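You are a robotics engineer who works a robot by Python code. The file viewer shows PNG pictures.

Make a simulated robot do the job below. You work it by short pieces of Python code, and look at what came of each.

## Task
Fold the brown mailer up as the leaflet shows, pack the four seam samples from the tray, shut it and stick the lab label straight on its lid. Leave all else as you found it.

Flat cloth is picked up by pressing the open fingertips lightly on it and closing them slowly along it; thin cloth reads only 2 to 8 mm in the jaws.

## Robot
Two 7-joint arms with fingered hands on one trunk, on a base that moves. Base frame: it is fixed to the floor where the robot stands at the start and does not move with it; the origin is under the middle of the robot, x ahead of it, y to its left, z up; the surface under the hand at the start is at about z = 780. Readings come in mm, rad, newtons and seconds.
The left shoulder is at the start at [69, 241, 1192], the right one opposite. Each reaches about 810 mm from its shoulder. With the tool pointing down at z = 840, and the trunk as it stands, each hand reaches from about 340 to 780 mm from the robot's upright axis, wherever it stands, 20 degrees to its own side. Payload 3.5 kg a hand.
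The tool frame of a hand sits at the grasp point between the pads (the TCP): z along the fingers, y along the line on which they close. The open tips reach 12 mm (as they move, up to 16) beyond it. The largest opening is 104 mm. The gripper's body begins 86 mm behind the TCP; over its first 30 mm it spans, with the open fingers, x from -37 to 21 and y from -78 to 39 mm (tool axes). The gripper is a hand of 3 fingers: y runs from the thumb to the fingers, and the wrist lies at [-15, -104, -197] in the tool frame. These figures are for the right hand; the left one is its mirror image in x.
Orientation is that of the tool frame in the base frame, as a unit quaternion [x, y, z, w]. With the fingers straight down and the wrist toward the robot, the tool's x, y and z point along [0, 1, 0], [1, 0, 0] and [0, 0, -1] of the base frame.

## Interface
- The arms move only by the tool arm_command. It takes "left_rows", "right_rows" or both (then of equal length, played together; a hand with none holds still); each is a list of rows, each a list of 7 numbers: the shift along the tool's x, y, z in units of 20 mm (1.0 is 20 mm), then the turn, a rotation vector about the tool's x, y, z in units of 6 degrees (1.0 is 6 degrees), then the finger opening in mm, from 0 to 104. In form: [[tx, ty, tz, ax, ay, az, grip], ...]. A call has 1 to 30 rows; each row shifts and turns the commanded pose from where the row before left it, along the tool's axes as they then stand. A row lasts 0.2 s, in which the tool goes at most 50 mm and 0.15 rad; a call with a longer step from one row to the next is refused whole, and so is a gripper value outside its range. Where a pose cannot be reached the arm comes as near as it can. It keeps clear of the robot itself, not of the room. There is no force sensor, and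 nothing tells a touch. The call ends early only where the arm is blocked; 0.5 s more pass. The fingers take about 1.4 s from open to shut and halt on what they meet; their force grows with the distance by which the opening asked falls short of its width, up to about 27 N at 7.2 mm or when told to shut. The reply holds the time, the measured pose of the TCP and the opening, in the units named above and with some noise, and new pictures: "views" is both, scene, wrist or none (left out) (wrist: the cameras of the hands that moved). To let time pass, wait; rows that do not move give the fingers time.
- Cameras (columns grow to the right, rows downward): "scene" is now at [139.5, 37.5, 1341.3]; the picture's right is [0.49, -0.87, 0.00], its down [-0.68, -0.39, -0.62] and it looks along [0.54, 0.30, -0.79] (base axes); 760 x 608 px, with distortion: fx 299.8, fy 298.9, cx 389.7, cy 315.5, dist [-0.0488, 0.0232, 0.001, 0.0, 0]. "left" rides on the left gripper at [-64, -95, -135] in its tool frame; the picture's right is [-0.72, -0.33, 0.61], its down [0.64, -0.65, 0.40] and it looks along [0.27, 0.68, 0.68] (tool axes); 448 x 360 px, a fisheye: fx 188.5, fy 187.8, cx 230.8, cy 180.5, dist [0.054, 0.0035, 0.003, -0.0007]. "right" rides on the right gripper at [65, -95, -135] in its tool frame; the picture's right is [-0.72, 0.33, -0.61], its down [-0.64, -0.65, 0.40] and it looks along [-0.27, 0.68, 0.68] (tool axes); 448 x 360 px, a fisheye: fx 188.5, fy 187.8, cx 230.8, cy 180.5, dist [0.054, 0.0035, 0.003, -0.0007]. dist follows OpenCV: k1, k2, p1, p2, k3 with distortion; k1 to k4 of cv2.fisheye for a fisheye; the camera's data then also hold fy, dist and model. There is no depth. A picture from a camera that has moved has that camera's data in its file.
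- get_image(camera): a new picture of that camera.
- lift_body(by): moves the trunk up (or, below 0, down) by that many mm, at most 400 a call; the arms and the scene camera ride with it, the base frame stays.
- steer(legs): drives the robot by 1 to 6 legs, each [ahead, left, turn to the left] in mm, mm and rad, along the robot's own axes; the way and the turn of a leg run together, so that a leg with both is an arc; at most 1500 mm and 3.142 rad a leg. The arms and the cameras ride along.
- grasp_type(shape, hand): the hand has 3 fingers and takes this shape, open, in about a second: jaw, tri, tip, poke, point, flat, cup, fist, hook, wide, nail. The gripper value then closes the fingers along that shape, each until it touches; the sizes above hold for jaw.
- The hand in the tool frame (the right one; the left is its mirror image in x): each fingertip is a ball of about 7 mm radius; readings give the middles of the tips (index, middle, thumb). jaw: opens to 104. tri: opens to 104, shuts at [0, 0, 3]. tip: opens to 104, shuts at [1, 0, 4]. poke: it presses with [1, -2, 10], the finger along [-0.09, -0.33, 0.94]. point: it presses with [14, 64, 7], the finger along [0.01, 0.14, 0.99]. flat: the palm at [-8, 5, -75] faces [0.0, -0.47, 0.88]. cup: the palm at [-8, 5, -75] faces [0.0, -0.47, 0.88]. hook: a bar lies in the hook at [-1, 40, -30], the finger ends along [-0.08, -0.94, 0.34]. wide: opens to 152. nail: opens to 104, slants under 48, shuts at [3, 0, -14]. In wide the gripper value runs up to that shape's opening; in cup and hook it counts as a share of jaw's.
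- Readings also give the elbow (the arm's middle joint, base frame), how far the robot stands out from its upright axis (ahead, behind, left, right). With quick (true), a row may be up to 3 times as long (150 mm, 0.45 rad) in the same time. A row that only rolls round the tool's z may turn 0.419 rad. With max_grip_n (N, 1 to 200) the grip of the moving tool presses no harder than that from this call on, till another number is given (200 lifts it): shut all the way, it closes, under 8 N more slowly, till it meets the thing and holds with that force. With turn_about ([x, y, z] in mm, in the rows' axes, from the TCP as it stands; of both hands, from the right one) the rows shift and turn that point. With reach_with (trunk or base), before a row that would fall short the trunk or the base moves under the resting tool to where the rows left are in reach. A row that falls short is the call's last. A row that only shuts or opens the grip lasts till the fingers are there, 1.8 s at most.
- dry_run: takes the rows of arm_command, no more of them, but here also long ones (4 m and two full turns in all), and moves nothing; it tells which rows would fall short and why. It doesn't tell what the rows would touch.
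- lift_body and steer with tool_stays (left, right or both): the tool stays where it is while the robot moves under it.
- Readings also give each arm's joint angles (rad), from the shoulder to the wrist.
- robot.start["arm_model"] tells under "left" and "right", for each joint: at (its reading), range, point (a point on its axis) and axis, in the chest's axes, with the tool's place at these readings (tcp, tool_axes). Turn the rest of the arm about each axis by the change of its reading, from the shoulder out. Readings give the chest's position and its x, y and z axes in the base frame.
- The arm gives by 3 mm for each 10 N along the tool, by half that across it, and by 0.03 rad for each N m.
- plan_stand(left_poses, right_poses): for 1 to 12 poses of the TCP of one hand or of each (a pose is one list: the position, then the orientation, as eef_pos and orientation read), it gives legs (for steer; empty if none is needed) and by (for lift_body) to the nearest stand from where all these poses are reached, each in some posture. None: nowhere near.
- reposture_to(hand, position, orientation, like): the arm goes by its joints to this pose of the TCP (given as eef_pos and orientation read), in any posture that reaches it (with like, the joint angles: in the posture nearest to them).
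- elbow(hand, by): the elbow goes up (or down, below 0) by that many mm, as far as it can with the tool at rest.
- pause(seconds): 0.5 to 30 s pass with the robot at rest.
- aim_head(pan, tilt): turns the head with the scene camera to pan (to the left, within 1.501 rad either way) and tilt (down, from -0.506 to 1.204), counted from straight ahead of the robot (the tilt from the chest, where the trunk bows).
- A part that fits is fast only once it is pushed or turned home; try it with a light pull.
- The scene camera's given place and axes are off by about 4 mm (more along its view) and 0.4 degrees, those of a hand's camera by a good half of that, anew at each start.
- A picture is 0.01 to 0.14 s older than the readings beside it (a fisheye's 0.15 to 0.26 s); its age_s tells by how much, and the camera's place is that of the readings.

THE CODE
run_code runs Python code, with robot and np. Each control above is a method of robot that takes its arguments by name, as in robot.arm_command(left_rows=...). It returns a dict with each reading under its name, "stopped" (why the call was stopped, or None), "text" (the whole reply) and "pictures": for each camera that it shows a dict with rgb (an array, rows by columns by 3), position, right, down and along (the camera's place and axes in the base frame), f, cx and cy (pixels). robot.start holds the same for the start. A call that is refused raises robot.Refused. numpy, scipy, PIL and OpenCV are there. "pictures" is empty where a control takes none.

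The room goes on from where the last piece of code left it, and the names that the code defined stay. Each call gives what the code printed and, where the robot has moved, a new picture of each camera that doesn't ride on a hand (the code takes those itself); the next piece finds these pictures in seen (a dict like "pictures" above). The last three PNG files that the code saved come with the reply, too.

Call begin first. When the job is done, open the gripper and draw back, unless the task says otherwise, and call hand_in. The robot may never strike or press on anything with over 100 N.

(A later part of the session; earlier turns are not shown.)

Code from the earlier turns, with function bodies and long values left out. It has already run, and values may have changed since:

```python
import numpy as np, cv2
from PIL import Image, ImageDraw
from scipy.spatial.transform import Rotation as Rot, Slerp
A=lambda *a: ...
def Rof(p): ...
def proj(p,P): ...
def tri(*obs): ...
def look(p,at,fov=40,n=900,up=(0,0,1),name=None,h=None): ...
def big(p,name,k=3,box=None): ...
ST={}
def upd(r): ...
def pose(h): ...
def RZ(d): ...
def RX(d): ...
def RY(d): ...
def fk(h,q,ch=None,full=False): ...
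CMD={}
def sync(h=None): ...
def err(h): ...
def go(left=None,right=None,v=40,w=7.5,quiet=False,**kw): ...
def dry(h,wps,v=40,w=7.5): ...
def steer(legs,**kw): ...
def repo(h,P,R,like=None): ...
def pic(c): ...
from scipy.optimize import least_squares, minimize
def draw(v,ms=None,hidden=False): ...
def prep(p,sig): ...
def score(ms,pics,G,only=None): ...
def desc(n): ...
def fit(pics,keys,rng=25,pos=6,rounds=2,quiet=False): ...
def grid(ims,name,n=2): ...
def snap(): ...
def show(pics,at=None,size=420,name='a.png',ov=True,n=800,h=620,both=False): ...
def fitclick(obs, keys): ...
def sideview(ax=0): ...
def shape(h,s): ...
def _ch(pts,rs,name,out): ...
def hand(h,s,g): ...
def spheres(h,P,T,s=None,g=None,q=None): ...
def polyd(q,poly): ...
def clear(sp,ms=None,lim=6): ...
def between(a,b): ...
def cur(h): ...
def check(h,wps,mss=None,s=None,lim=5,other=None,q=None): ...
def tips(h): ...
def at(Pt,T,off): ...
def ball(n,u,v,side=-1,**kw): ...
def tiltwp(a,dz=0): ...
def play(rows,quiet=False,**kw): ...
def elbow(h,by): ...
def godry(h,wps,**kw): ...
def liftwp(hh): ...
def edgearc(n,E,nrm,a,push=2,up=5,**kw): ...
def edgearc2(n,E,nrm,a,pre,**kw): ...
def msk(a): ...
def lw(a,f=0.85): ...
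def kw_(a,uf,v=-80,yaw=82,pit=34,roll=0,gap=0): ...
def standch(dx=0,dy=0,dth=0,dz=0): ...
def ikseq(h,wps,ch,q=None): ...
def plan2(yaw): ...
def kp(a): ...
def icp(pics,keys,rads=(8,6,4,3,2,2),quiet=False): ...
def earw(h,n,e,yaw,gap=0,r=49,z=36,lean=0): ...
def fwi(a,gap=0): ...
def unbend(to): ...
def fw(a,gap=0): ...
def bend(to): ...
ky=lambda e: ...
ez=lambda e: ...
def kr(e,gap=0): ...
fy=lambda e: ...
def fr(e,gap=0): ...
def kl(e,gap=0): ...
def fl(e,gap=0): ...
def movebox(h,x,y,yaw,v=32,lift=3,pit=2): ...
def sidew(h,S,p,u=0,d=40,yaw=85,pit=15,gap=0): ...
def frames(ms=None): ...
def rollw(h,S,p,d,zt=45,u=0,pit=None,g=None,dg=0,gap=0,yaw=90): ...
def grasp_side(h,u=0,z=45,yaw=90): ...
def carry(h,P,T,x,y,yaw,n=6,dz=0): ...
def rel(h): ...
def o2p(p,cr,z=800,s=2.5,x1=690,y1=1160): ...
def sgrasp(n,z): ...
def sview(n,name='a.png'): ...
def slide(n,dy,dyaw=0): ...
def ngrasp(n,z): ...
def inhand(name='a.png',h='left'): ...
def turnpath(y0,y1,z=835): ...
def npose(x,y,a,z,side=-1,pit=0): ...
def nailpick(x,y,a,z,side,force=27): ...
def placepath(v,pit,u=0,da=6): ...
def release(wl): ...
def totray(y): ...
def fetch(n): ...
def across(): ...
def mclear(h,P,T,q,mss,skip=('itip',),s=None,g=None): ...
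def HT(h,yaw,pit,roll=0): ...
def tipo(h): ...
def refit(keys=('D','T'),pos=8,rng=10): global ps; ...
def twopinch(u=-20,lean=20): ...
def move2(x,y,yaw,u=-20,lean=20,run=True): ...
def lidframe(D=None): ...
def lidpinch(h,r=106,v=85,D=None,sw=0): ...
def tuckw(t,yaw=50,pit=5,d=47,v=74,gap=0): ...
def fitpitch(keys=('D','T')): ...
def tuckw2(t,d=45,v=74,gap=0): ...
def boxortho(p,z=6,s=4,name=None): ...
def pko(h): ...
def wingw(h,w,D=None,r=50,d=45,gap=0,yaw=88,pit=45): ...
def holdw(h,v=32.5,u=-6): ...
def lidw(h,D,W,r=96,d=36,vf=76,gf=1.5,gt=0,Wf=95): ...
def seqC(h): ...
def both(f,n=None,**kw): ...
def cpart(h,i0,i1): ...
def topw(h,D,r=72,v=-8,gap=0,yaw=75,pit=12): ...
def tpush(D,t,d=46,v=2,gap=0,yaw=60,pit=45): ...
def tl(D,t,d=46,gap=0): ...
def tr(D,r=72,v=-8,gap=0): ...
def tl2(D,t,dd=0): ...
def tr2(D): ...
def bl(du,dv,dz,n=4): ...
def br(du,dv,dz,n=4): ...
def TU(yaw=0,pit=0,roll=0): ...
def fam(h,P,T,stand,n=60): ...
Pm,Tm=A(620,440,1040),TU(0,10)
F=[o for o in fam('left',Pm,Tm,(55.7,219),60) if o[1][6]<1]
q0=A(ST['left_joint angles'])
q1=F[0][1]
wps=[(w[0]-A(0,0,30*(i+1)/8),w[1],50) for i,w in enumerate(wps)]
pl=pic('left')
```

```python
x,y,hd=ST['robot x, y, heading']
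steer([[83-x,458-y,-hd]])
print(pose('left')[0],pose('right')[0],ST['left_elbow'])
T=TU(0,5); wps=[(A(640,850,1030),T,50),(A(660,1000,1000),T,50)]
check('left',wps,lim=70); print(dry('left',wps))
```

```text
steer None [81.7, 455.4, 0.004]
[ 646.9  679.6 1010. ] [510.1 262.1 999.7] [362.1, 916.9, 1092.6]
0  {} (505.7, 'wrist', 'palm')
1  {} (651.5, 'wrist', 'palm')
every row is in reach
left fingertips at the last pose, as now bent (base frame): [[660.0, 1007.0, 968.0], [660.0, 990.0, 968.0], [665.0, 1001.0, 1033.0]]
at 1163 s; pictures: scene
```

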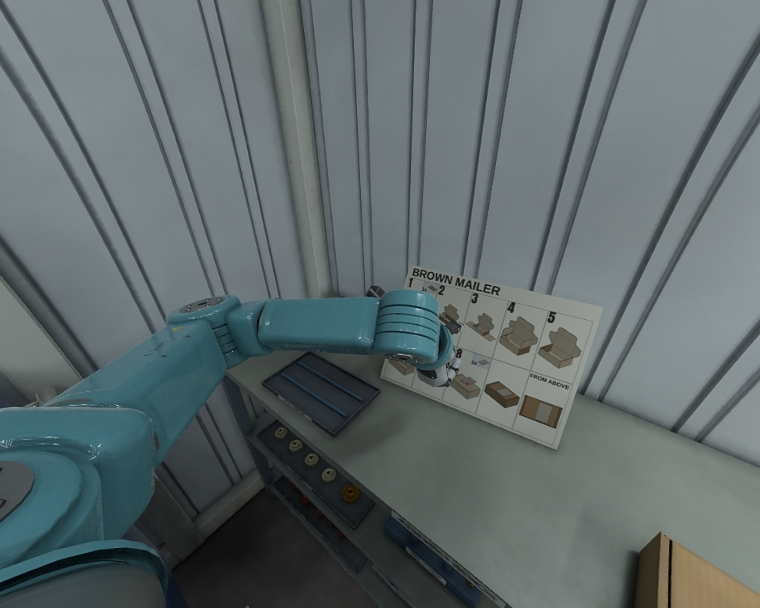

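```python
godry('left',wps,v=30,w=6); print(A(ST['left_joint angles']),ST['left_elbow'])
L1=pic('left'); S1=pic('scene')
godry('left',[(A(720,1010,950),TU(0,5),50)],v=25); print(A(ST['left_joint angles']),ST['left_elbow'])
L2=pic('left'); S2=pic('scene')
v1=look(L1,(800,1020,855),fov=40,n=900,h=700,name='a.png'); v2=look(L2,(800,1020,855),fov=50,n=900,h=700,name='b.png'); v3=look(S1,(800,1020,855),fov=16,n=900,h=700,name='c.png')
```

```text
left [ 50.87 785.89 220.5 ] err [ 0.3 -0.1  0.5] [0.   0.27 0.11] g 49.6
[ 1.19  1.55 -1.11  1.71  1.35 -0.67 -2.88] [195.4, 999.9, 1146.2]
left [108.58 802.21 169.8 ] err [-1.   2.2 -0.2] [ 0.05  0.1  -0.06] g 49.6
[ 1.44  1.32 -1.49  1.38  1.45 -0.53 -3.03] [256.9, 981.7, 1131.0]
at 1167 s; pictures: scene, a.png, b.png, c.png
```

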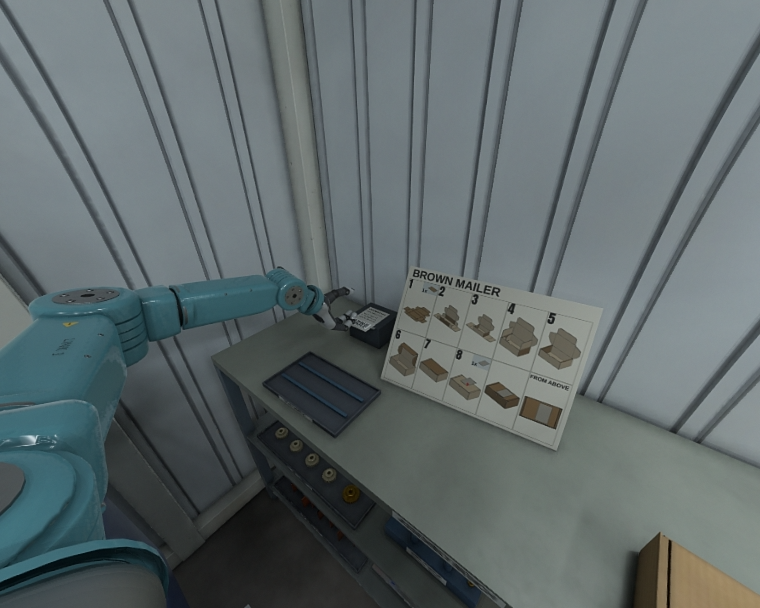

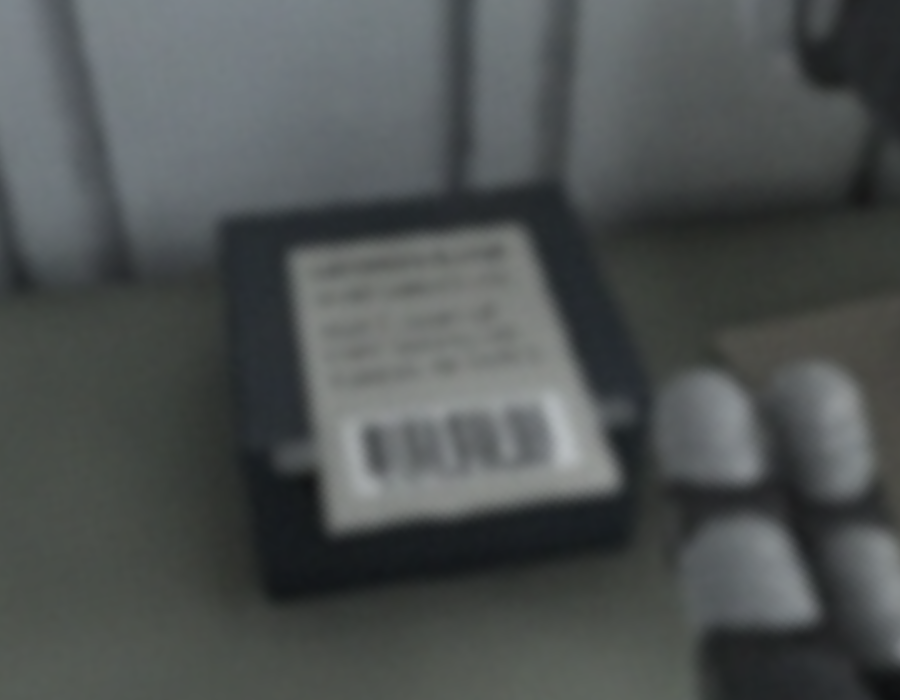

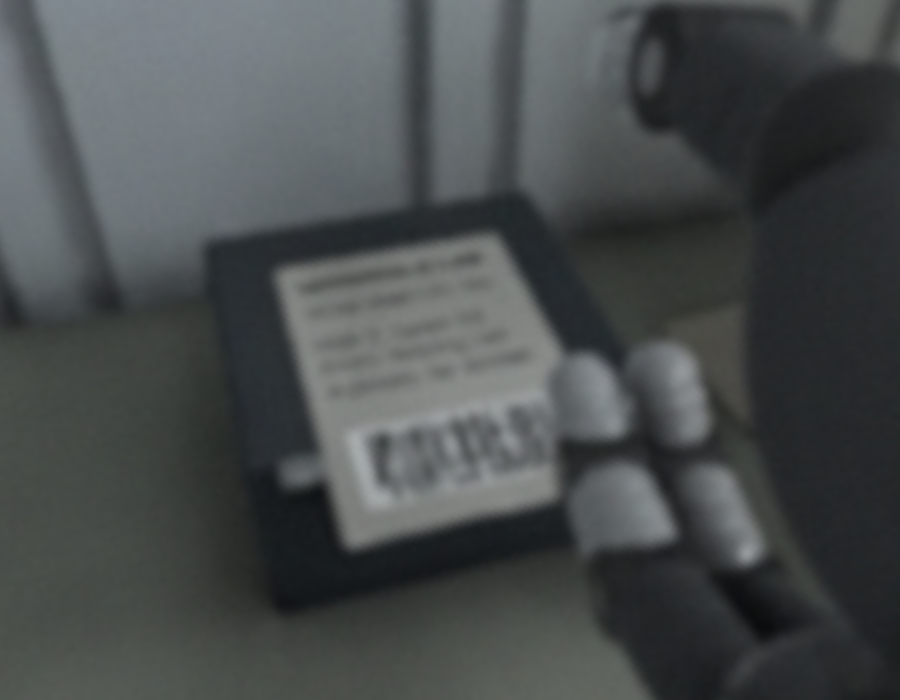

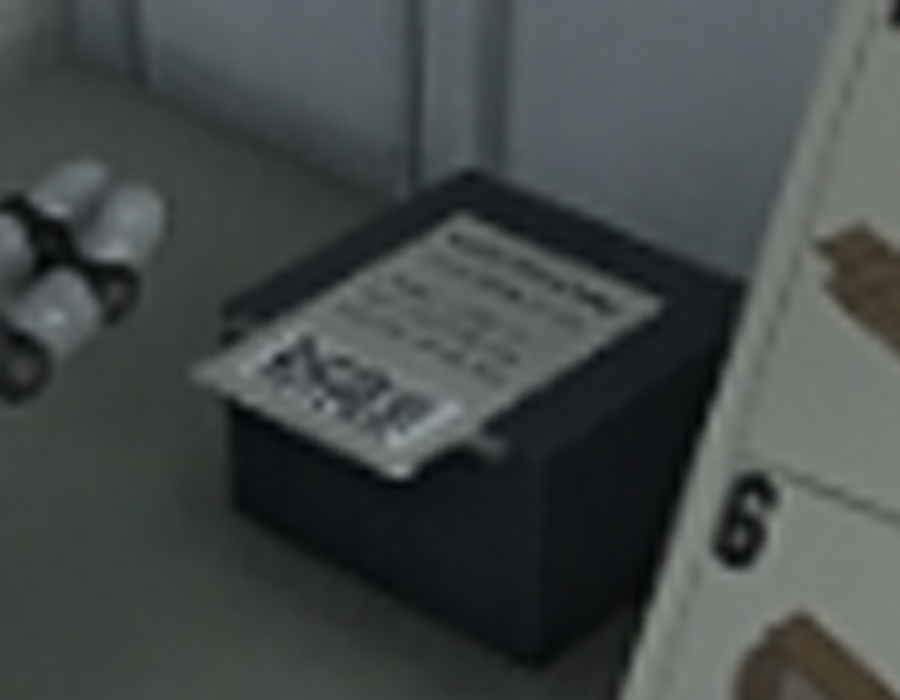

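```python
cor={'FL':[(288,250),(275,270),(465,213)],'FR':[(524,226),(497,232),(668,303)],'NL':[(333,535),(348,551),(186,376)],'NR':[(624,488),None,(400,481)]}
for k,o in cor.items():
    X,e=tri(*[(v,uv) for v,uv in zip((v1,v2,v3),o) if uv]); print(k,X,e)
dc={'bNL':[(268,603),(280,615),(233,512)],'tFL':[(220,222),(204,247),(470,166)],'tNL':[(240,452),(247,465),(222,305)],'bNR':[(632,548),None,(538,668)]}
for k,o in dc.items():
    X,e=tri(*[(v,uv) for v,uv in zip((v1,v2,v3),o) if uv]); print(k,X,e)
q=A(ST['left_joint angles']); qb=q.copy(); qb[4]-=np.pi; qb[5]*=-1; qb[6]+=np.pi
print(qb,fk('left',qb)[0],fk('left',q)[0])
```

```text
FL [ 854.04 1064.66  856.01] [0.9, 2.3, 2.3]
FR [854.88 987.78 856.1 ] [1.5, 2.1, 2.5]
NL [ 736.61 1061.29  856.93] [1.3, 1.5, 1.8]
NR [740.07 983.79 857.18] [1.3, 1.3]
bNL [ 771.46 1082.44  783.43] [0.5, 1.5, 1.5]
tFL [ 879.66 1086.42  851.72] [1.5, 2.8, 3.6]
tNL [ 771.23 1082.82  854.92] [1.4, 0.6, 1.8]
bNR [774.06 964.83 785.67] [1.6, 1.6]
[ 1.44  1.32 -1.49  1.38 -1.69  0.53  0.11] [ 717.98 1012.04  948.3 ] [ 717.99 1011.99  948.3 ]
at 1167 s; pictures: none, as the robot has not moved
```

```python
godry('left',[(A(660,1000,1020),TU(0,5),50)],v=25)
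q=A(ST['left_joint angles']); qb=q.copy(); qb[4]-=np.pi; qb[5]*=-1; qb[6]+=np.pi; print(q,qb)
for t in np.linspace(0,1,9):
    qq=q*(1-t)+qb*t; P,T=fk('left',qq); sp=spheres('left',P,T,q=qq); print(P.round(),clear(sp,lim=120),(sp[0][:,1]+sp[1]).max().round())
```

```text
left [ 50.53 786.46 239.9 ] err [ 0.   0.5 -0.1] [ 0.11  0.04 -0.  ] g 49.6
[ 1.52  1.55 -1.4   1.71  1.38 -0.7  -2.9 ] [ 1.52  1.55 -1.4   1.71 -1.76  0.7   0.24]
[ 659. 1001. 1019.] {} 1092.0
[ 679. 1033. 1070.] {} 1099.0
[ 690. 1032. 1122.] {} 1099.0
[ 694. 1006. 1156.] {} 1094.0
[ 693.  968. 1164.] {} 1085.0
[ 690.  936. 1143.] {} 1075.0
[ 683.  925. 1100.] {'itip-leaflet': 116.4, 'mtip-leaflet': 119.9} 1071.0
[ 673.  947. 1052.] {'itip-leaflet': 115.0, 'mtip-leaflet': 113.5} 1077.0
[ 659. 1001. 1019.] {} 1092.0
at 1168 s; pictures: scene
```

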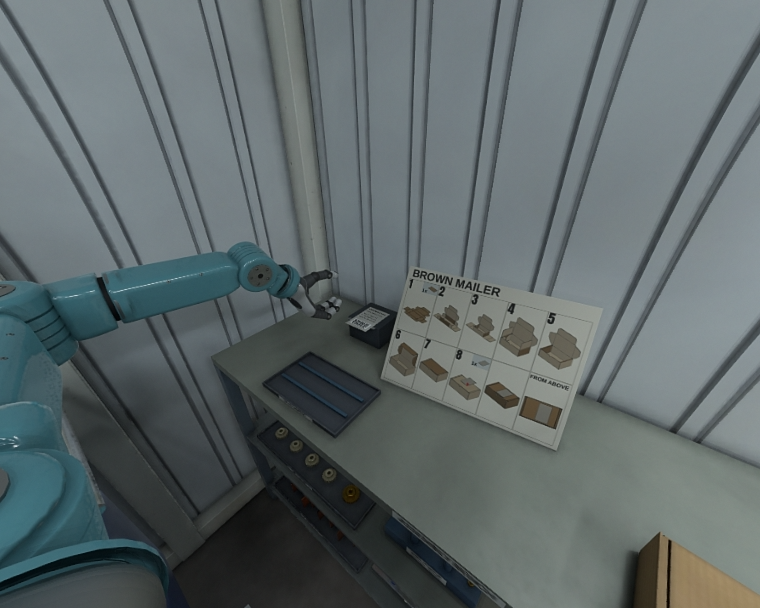

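```python
repo('left',A(660,1000,1020),TU(0,5),like=qb); print(ST['left_elbow'])
T=TU(1.7,0); wps=[(A(680,1022,930),T,40),(A(700,1022,858),T,30),(A(750,1023,857),T,30)]
qq=check('left',wps,lim=40); print(qq, dry('left',wps))
```

```text
left None [ 660.1 1000.  1019.8] err [ 0.1  0.  -0.2] [-0.11 -0.19  0.  ] [ 1.52  1.55 -1.41  1.71 -1.76  0.69  0.24]
[194.1, 997.3, 1153.9]
0  {} (667.9, 'wrist', 'index')
1  {'mtip-table': 37.3, 'middle-table': 25.5, 'index-table': 34.3} (673.4, 'forearm', 'palm')
2  {'mtip-table': 36.3, 'middle-table': 24.5, 'index-table': 33.3} (635.8, 'forearm', 'palm')
[ 1.3   1.09 -1.62  1.02 -1.29  0.18 -0.25] every row is in reach
left fingertips at the last pose, as now bent (base frame): [[754.0, 1029.0, 825.0], [754.0, 1012.0, 825.0], [753.0, 1023.0, 890.0]]
at 1173 s; pictures: scene
```

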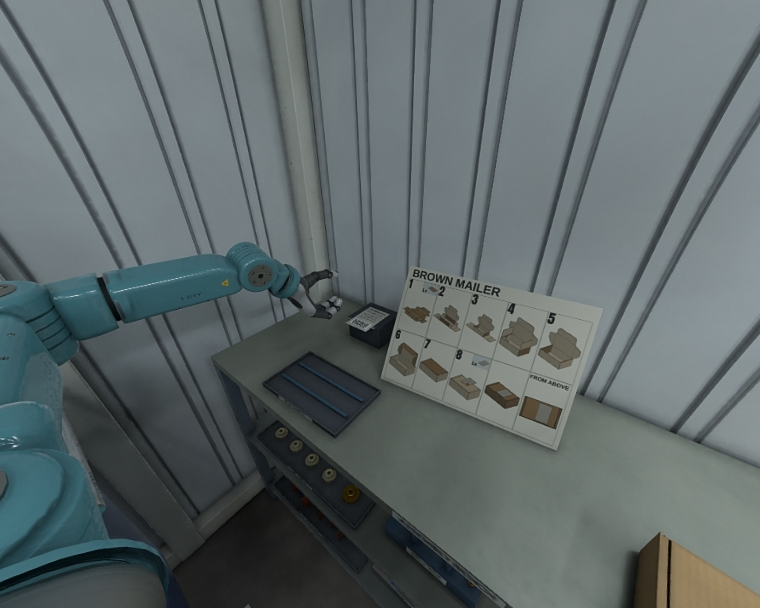

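```python
godry('left',[wps[0]],v=25); elbow('left',-60)
godry('left',[(A(695,1022,862),T,30)],v=15); print(A(ST['left_joint angles']),ST['left_elbow'],ST['left_fingertips'],tips('left'))
L3=pic('left'); S3=pic('scene')
v4=look(L3,(770,1022,855),fov=60,n=1000,h=800,name='a.png'); v5=look(S3,(760,1022,855),fov=18,n=1000,h=700,name='b.png')
```

```text
left [ 68.87 808.18 149.2 ] err [-0.2 -1.1 -0.8] [-0.05 -0.4  -0.15] g 40.7
left elbow [206.5, 985.6, 1073.9] [ 0.39  1.28 -0.33  1.53 -1.96  0.55  0.14] None
left [ 84.37 810.16  83.2 ] err [ 0.4 -0.2  1.2] [-0.  -0.  -0.1] g 30.7
[ 0.46  1.11 -0.41  1.33 -1.96  0.47 -0.03] [225.6, 965.4, 1025.1] [[-6.1, 21.2, 4.5], [10.8, 21.9, 3.9], [-0.3, -23.3, 3.3]] [[ 699.73 1028.02  842.  ]
 [ 699.6  1011.11  841.3 ]
 [ 698.69 1022.19  886.5 ]]
Traceback (most recent call last):
  File "code210", line 3, in <module>
    L3=pic('left'); S3=pic('scene')
  File "code19", line 3, in pic
    return cor(robot.get_image(camera=c)['pictures'][c],COR[c])
TypeError: 'dict' object is not callable
at 1177 s; pictures: scene
```

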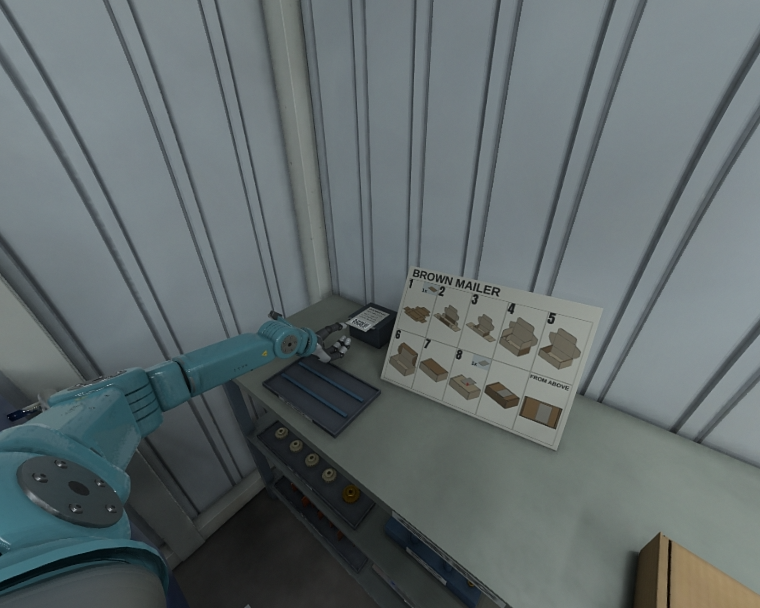

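```python
import gc
labc=cor
def cor(p,c):
    R=Rof(p); q=dict(p); q['position']=p['position']+R@c[:3]; R2=R@Rot.from_rotvec(c[3:]/1000).as_matrix()
    q['right'],q['down'],q['along']=R2.T; return q
print({k:type(globals()[k]).__name__ for k in ['fam','dc','rng','F','Y','PT','T','mid','loc','tr','tl','bl','br','x','y','q','seq']})
L3=pic('left'); S3=pic('scene')
v4=look(L3,(770,1022,855),fov=60,n=1000,h=800,name='a.png'); v5=look(S3,(760,1022,855),fov=18,n=1000,h=700,name='b.png')
```

```text
{'fam': 'function', 'dc': 'dict', 'rng': 'Generator', 'F': 'list', 'Y': 'int', 'PT': 'int', 'T': 'ndarray', 'mid': 'tuple', 'loc': 'ndarray', 'tr': 'function', 'tl': 'function', 'bl': 'function', 'br': 'function', 'x': 'float', 'y': 'float', 'q': 'ndarray', 'seq': 'list'}
at 1177 s; pictures: a.png, b.png
```

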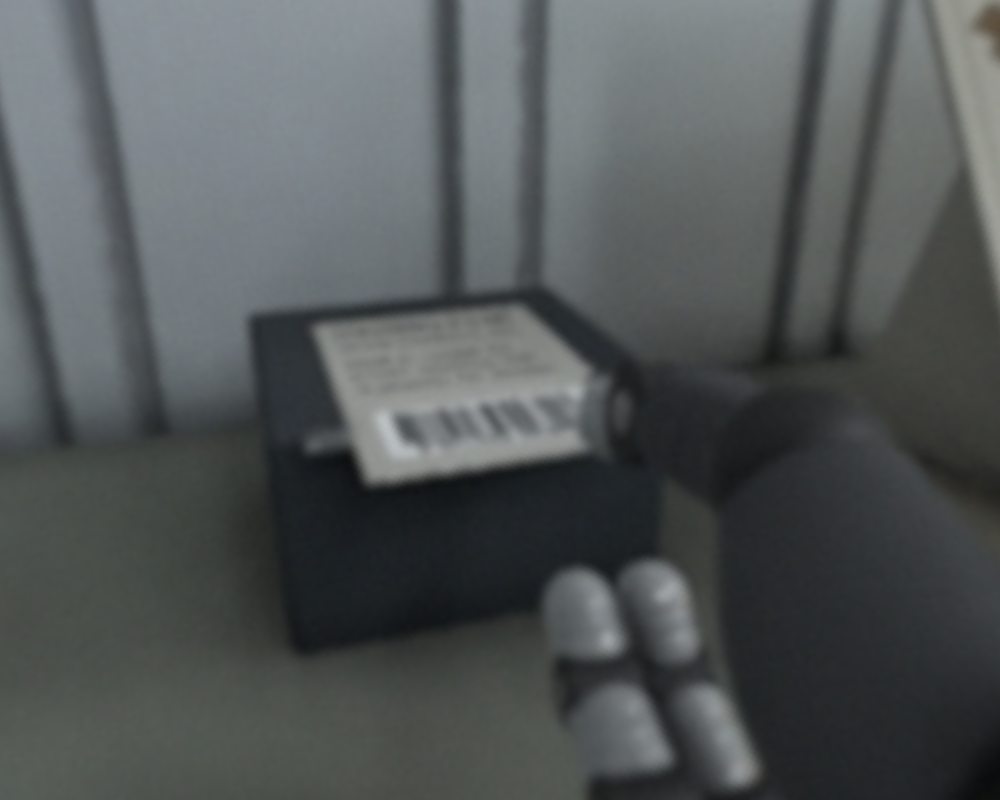

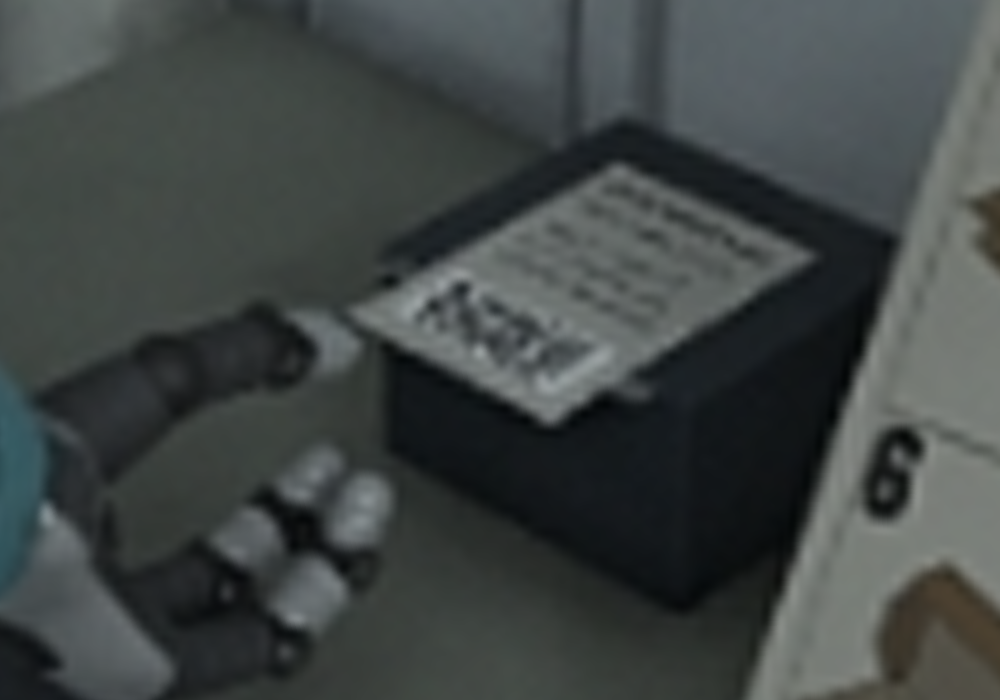

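```python
def labpts(s,n=14):
    # s: x,y,z,yaw,pit,roll,L,W ; returns edge points and outward normals
    R=RZ(s[3])@RY(s[4])@RX(s[5]); L,W=s[6]/2,s[7]/2; t=np.linspace(-.85,.85,n); o=np.ones(n); z=0*o
    P=np.vstack([np.c_[t*L,W*o,z],np.c_[t*L,-W*o,z],np.c_[L*o,t*W,z],np.c_[-L*o,t*W,z]])
    N=np.vstack([np.c_[z,o,z],np.c_[z,-o,z],np.c_[o,z,z],np.c_[-o,z,z]])
    return P@R.T+s[:3],N@R.T
def labcorn(s):
    R=RZ(s[3])@RY(s[4])@RX(s[5]); L,W=s[6]/2,s[7]/2
    return A([[L,W,0],[L,-W,0],[-L,-W,0],[-L,W,0]])@R.T+s[:3]
def labfit(pics,s,free,chan=lambda im:im.astype(np.float32).mean(-1),rads=(4,3,2,2),thr=8,pri=0.05):
    s=A(s); G=[cv2.GaussianBlur(chan(p['rgb']),(0,0),0.6) for p in pics]
    for rad in rads:
        P,N=labpts(s); D=[]
        for p,g in zip(pics,G):
            a=proj(p,P); tt=proj(p,P+np.cross(N,np.cross(N[0],N[-1])))-a; tt/=np.linalg.norm(tt,axis=1,keepdims=True); n=np.c_[-tt[:,1],tt[:,0]]; n*=np.sign(((proj(p,P+N)-a)*n).sum(1))[:,None]
            t=np.linspace(-rad,rad,33); X=a[:,None]+n[:,None]*t[None,:,None]
            v=cv2.remap(g,X[...,0].astype(np.float32),X[...,1].astype(np.float32),cv2.INTER_CUBIC); e=-np.gradient(v,t,axis=1)
            mx=e.max(1); w=np.maximum(e-0.5*mx[:,None],0); to=(w*t).sum(1)/(w.sum(1)+1e-9); ok=(mx>thr)&(e.argmax(1)>1)&(e.argmax(1)<31)
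            D.append((ok,a+n*to[:,None],n))
        x0=s[free].copy()
        def res(x):
            ss=s.copy(); ss[free]=x; P,_=labpts(ss)
            return np.concatenate([((proj(p,P[ok])-tg[ok])*n[ok]).sum(1) for p,(ok,tg,n) in zip(pics,D)]+[(x-x0)*pri])
        r=least_squares(res,x0,loss='cauchy',f_scale=0.5); s[free]=r.x
    print(s,[int(d[0].sum()) for d in D],np.median(np.abs(r.fun)).round(2)); return s
s0=A(796.5,1024.5,856,1.5,0,0,116,77)
sL=labfit([L1,L2,L3],s0,[0,1,2,3,6,7]); sA=labfit([L1,L2,L3,S1,S3],s0,[0,1,2,3,6,7])
s0[6:]=114,76
sL=labfit([L1,L2,L3],s0,[0,1,2,3]); sS=labfit([S1,S3],s0,[0,1,3]); print(labcorn(sL))
im=v4['rgb'].copy()
cv2.polylines(im,[proj(v4,labcorn(sL)).astype(np.int32)],True,(255,0,0),1)
for t in tips('left'):
    c=proj(v4,t)[0]; cv2.circle(im,tuple(c.astype(int)),int(7.3*v4['f']/np.linalg.norm(t-v4['position'])),(0,255,0),1)
Image.fromarray(im).save('a.png')
im=v5['rgb'].copy()
cv2.polylines(im,[proj(v5,labcorn(sL)).astype(np.int32)],True,(255,0,0),1)
for t in tips('left'):
    c=proj(v5,t)[0]; cv2.circle(im,tuple(c.astype(int)),int(7.3*v5['f']/np.linalg.norm(t-v5['position'])),(0,255,0),1)
Image.fromarray(im).save('b.png')
```

```text
[ 801.37 1024.55  850.77    1.95    0.      0.    118.93   79.22] [56, 49, 51] 0.28
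[ 796.71 1026.76  855.71    1.67    0.      0.    116.7    76.42] [55, 48, 45, 56, 56] 0.48
[ 797.   1026.2   853.6     1.56    0.      0.    114.     76.  ] [54, 48, 51] 0.46
[ 799.92 1027.15  856.      1.76    0.      0.    114.     76.  ] [56, 56] 0.18
[[ 852.94 1065.74  853.6 ]
 [ 855.01  989.77  853.6 ]
 [ 741.05  986.66  853.6 ]
 [ 738.98 1062.64  853.6 ]]
at 1177 s; pictures: a.png, b.png
```

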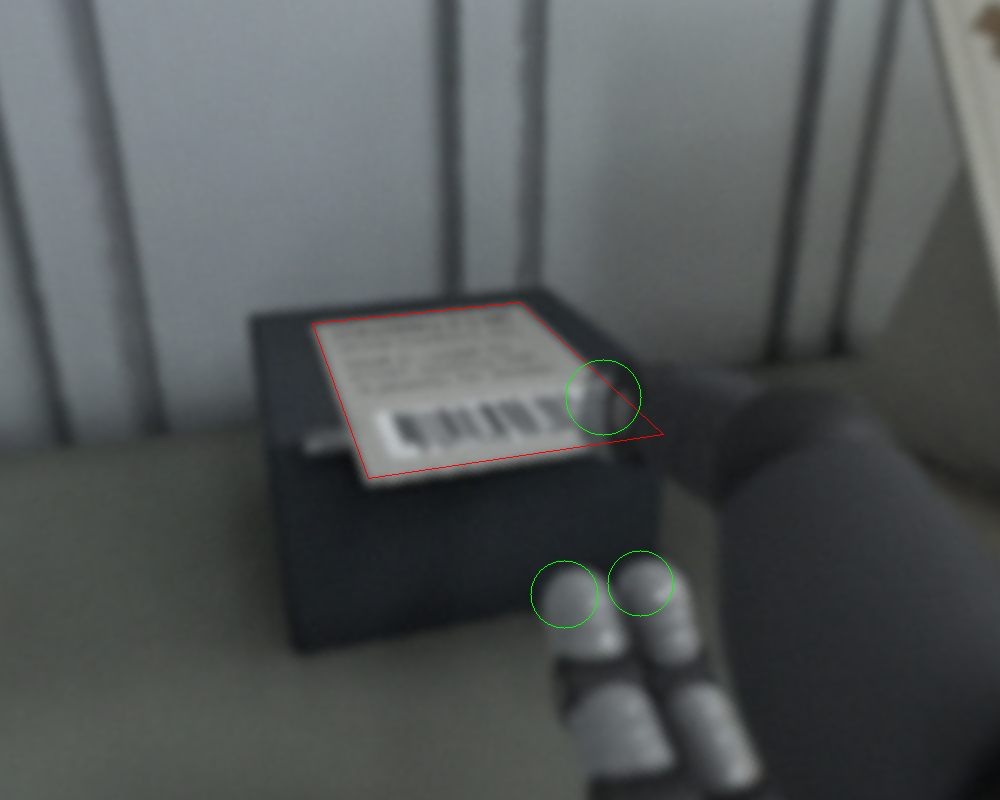

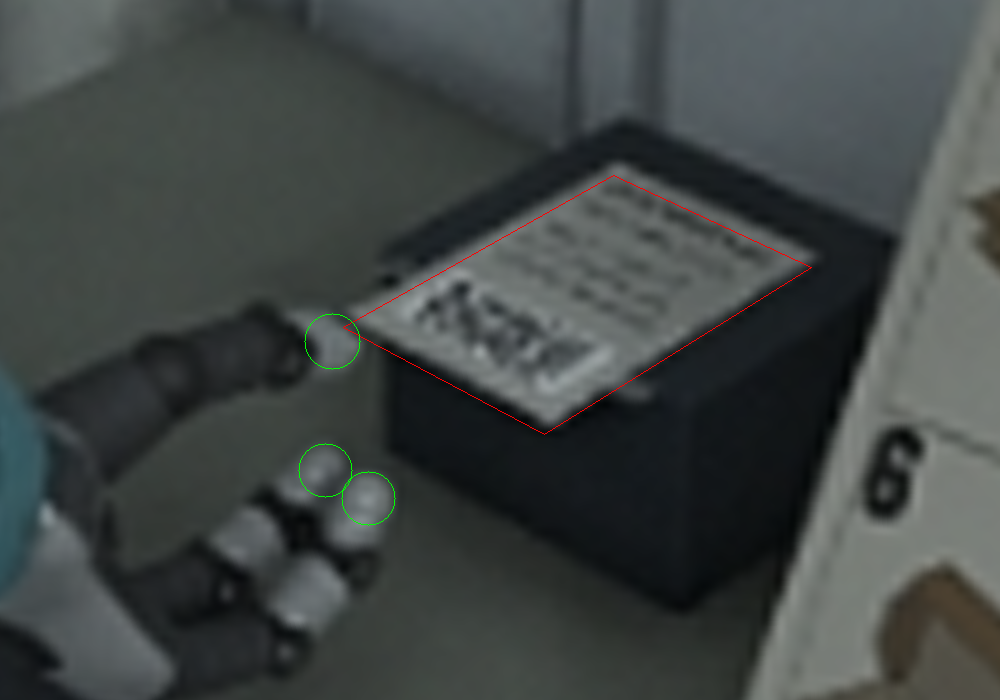

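```python
TL=TU(1.7,0)
godry('left',[(A(715,1026,857),TL,24)],v=10); e=err('left')[0]
godry('left',[(A(749.5,1027,855)-e,TL,24)],v=6); print(pose('left')[0],A(ST['left_joint angles']),ST['left_elbow'],tips('left'))
def lv(at_,fl=50,fs=14):
    global Lp,Sp,va,vb
    Lp=pic('left'); Sp=pic('scene'); va=look(Lp,at_,fov=fl,n=900,h=700); vb=look(Sp,at_,fov=fs,n=900,h=700)
    Image.fromarray(np.hstack([va['rgb'],vb['rgb']])).save('a.png')
lv((775,1026,855),60,16)
```

```text
left [103.66 815.4   77.8 ] err [ 0.  -0.3  0.8] [-0.23 -0.   -0.1 ] g 24.5
left [137.54 818.35  73.6 ] err [-0.5 -1.  -0.6] [-0.    0.11 -0.21] g 24.5
[ 749.  1026.3  853.6] [ 0.75  0.91 -0.48  1.   -1.87  0.54 -0.33] [288.5, 931.0, 1008.8] [[ 752.09 1032.98  834.29]
 [ 753.66 1014.92  834.99]
 [ 752.23 1026.48  872.89]]
at 1180 s; pictures: scene, a.png
```

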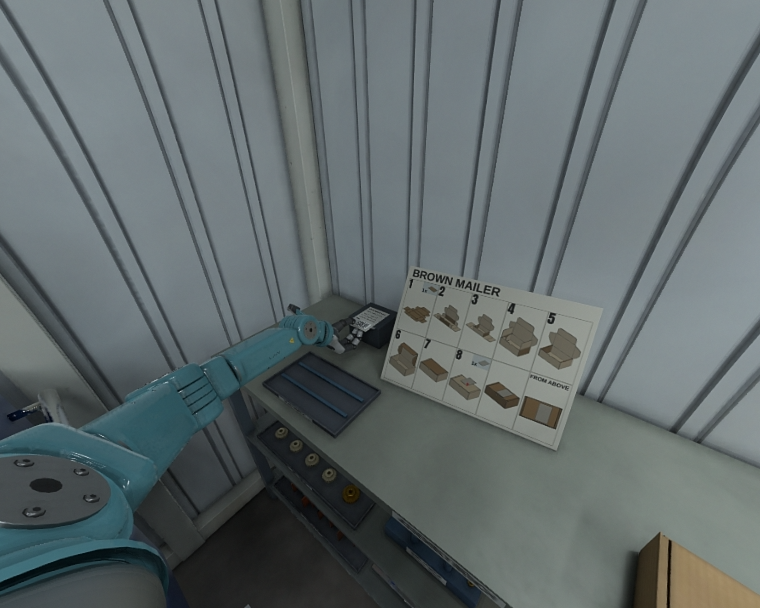

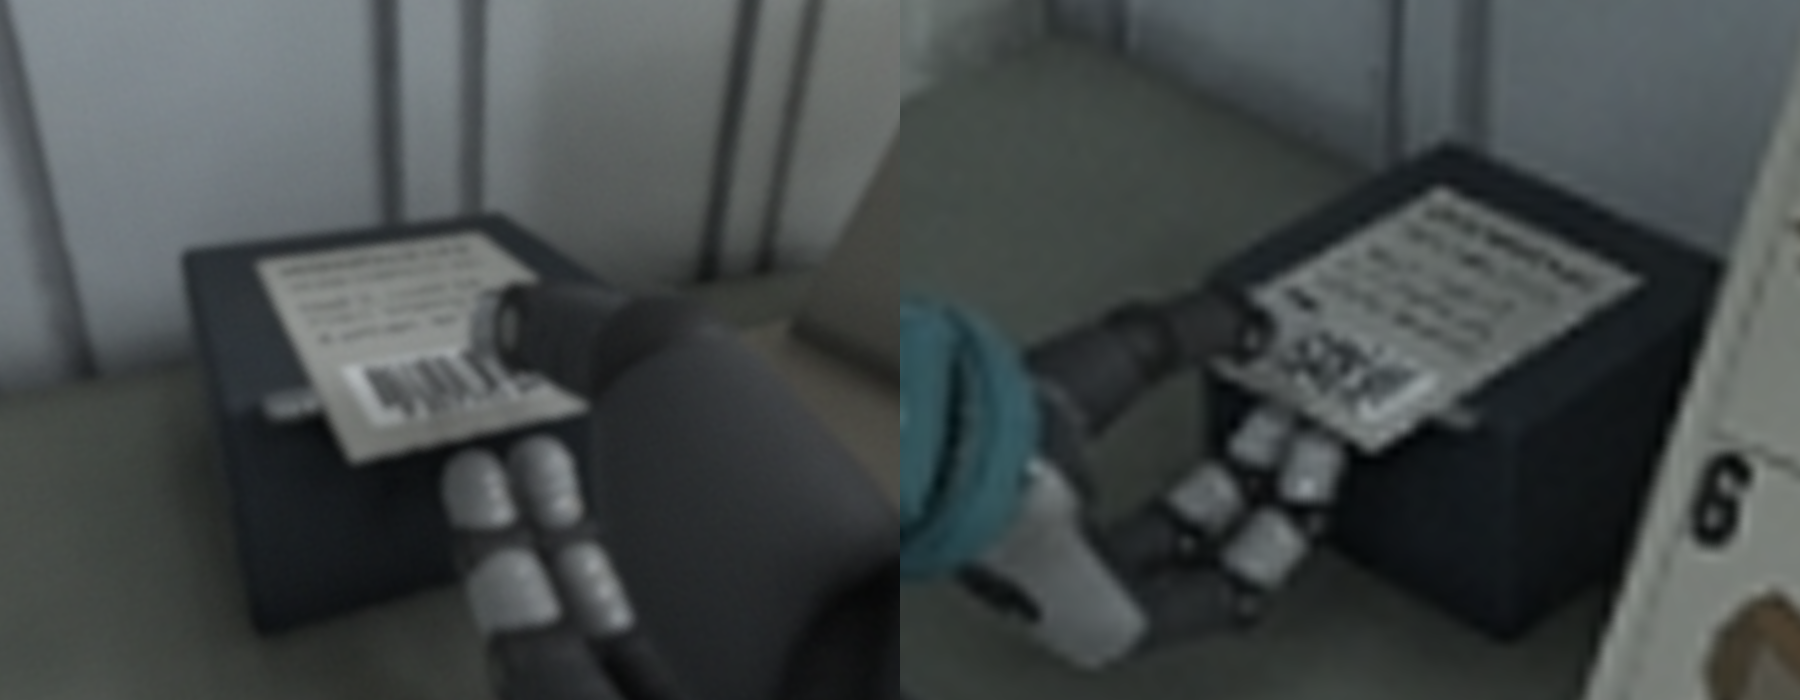

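```python
godry('left',[(CMD['left'][0]+A(1.5,1.5,1.8),TL,24,2),(None,None,7,6)],v=6); print(pose('left')[0],tips('left'))
lv((765,1026,855),45,12)
```

```text
left [139.66 821.    75.9 ] err [ 0.3 -0.  -0.1] [-0.  -0.  -0.1] g 7.3
[ 751.3 1028.8  855.9] [[ 754.44 1034.49  849.3 ]
 [ 754.3  1018.18  846.2 ]
 [ 752.19 1029.23  862.8 ]]
at 1183 s; pictures: scene, a.png
```

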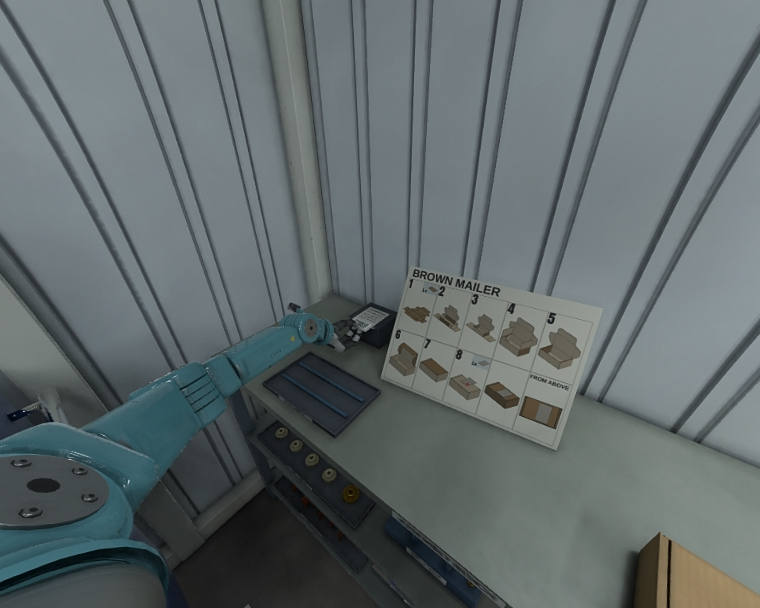

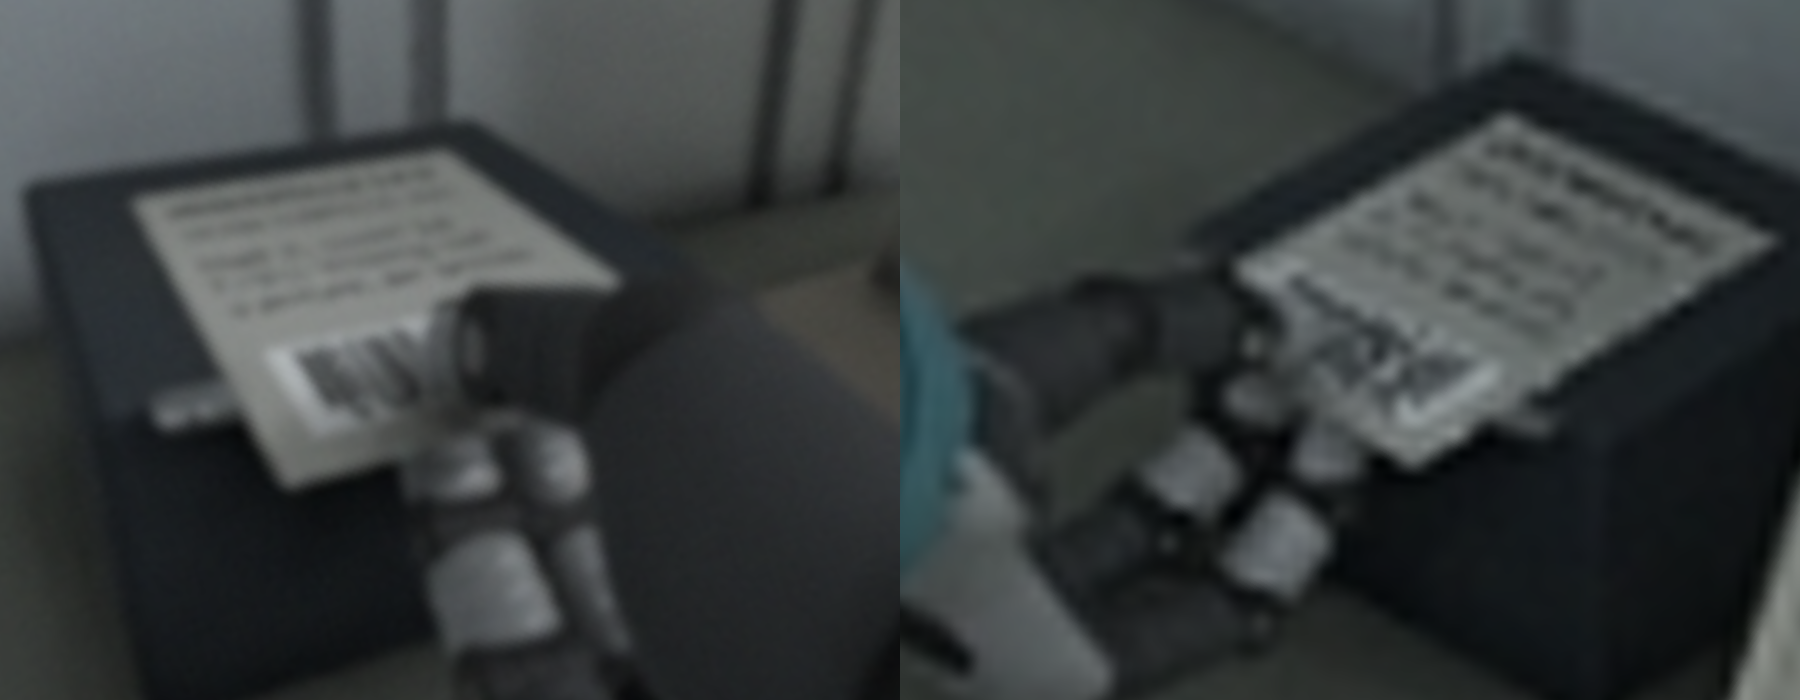

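```python
upd(robot.pause(seconds=0.6)); print(ST['left_grip_width'],tips('left'))
go(left=[(None,None,0,4),(None,None,0,4)],max_grip_n=15); print(ST['left_fingertips'],tips('left'))
lv((765,1026,855),45,12)
s1=labfit([Lp],sL,[0,1,2,3,4,5])
```

```text
8.1 [[ 754.74 1034.6   845.2 ]
 [ 756.1  1018.23  844.4 ]
 [ 754.39 1029.19  868.2 ]]
left [139.66 821.    75.7 ] err [ 0.3 -0.  -0.3] [-0.   -0.   -0.32] g 0.0
[[-6.1, 5.0, 3.0], [10.4, 5.3, 2.7], [-1.1, -4.6, 1.7]] [[ 754.15 1034.97  850.7 ]
 [ 754.25 1018.47  850.4 ]
 [ 752.97 1029.94  860.3 ]]
[ 794.58 1025.2   853.18   -0.78   -4.14    9.98  114.     76.  ] [30] 0.08
at 1186 s; pictures: scene, a.png
```

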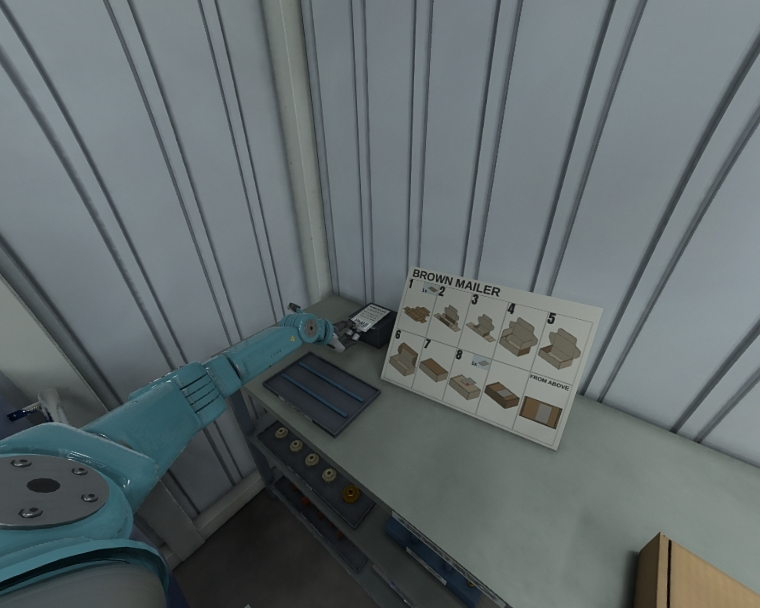

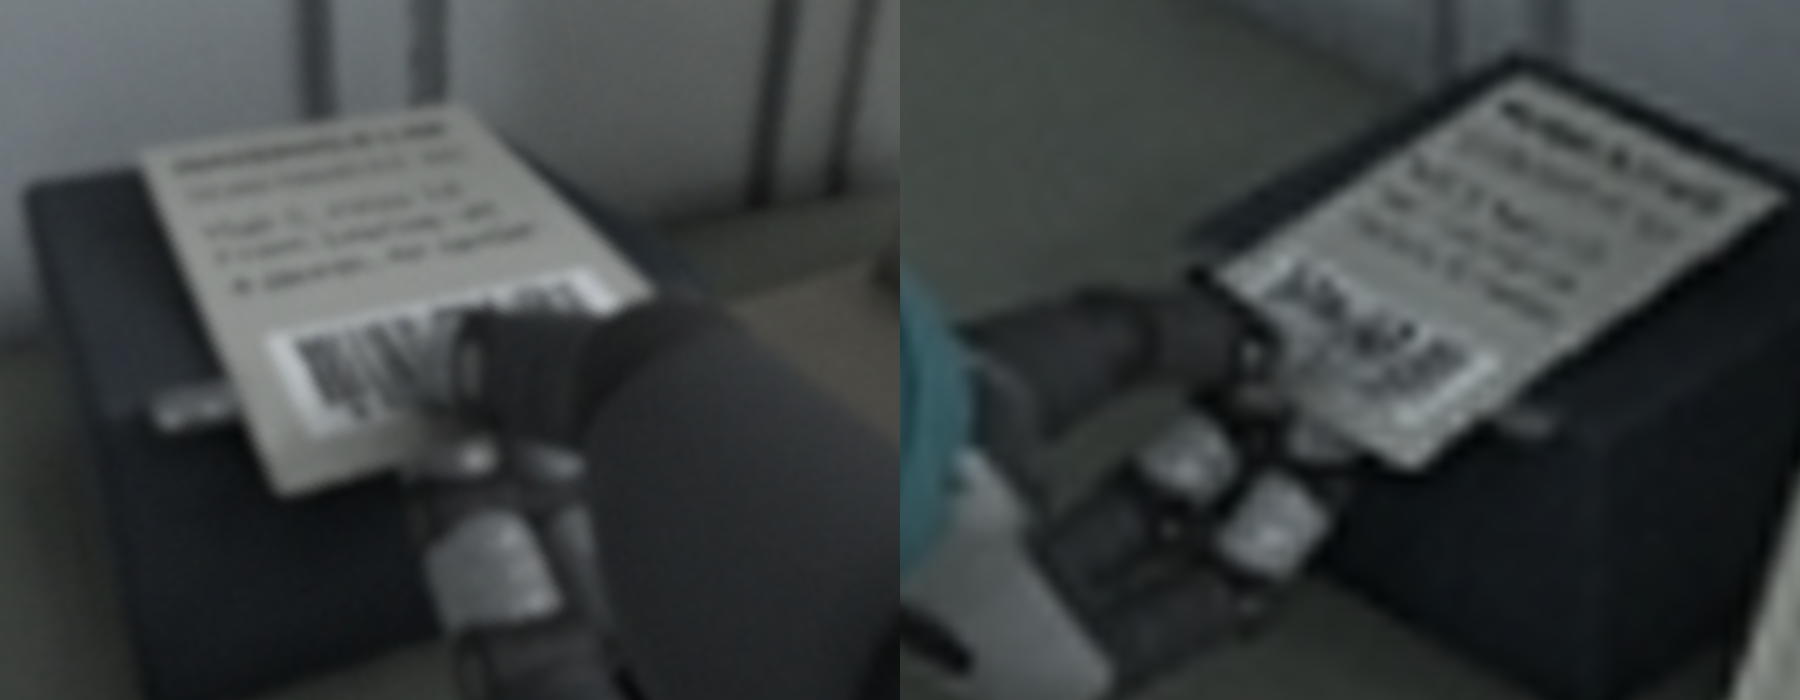

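```python
P0=CMD['left'][0]
godry('left',[(P0+A(-3,0,10),TL,0,4),(P0+A(-15,0,35),TL,0,4)],v=8)
lv(P0+A(25,0,35),50,14)
```

```text
left [124.86 818.97 111.7 ] err [ 0.4 -1.   0.7] [-0.06  0.06  0.08] g 0.0
at 1188 s; pictures: scene, a.png
```

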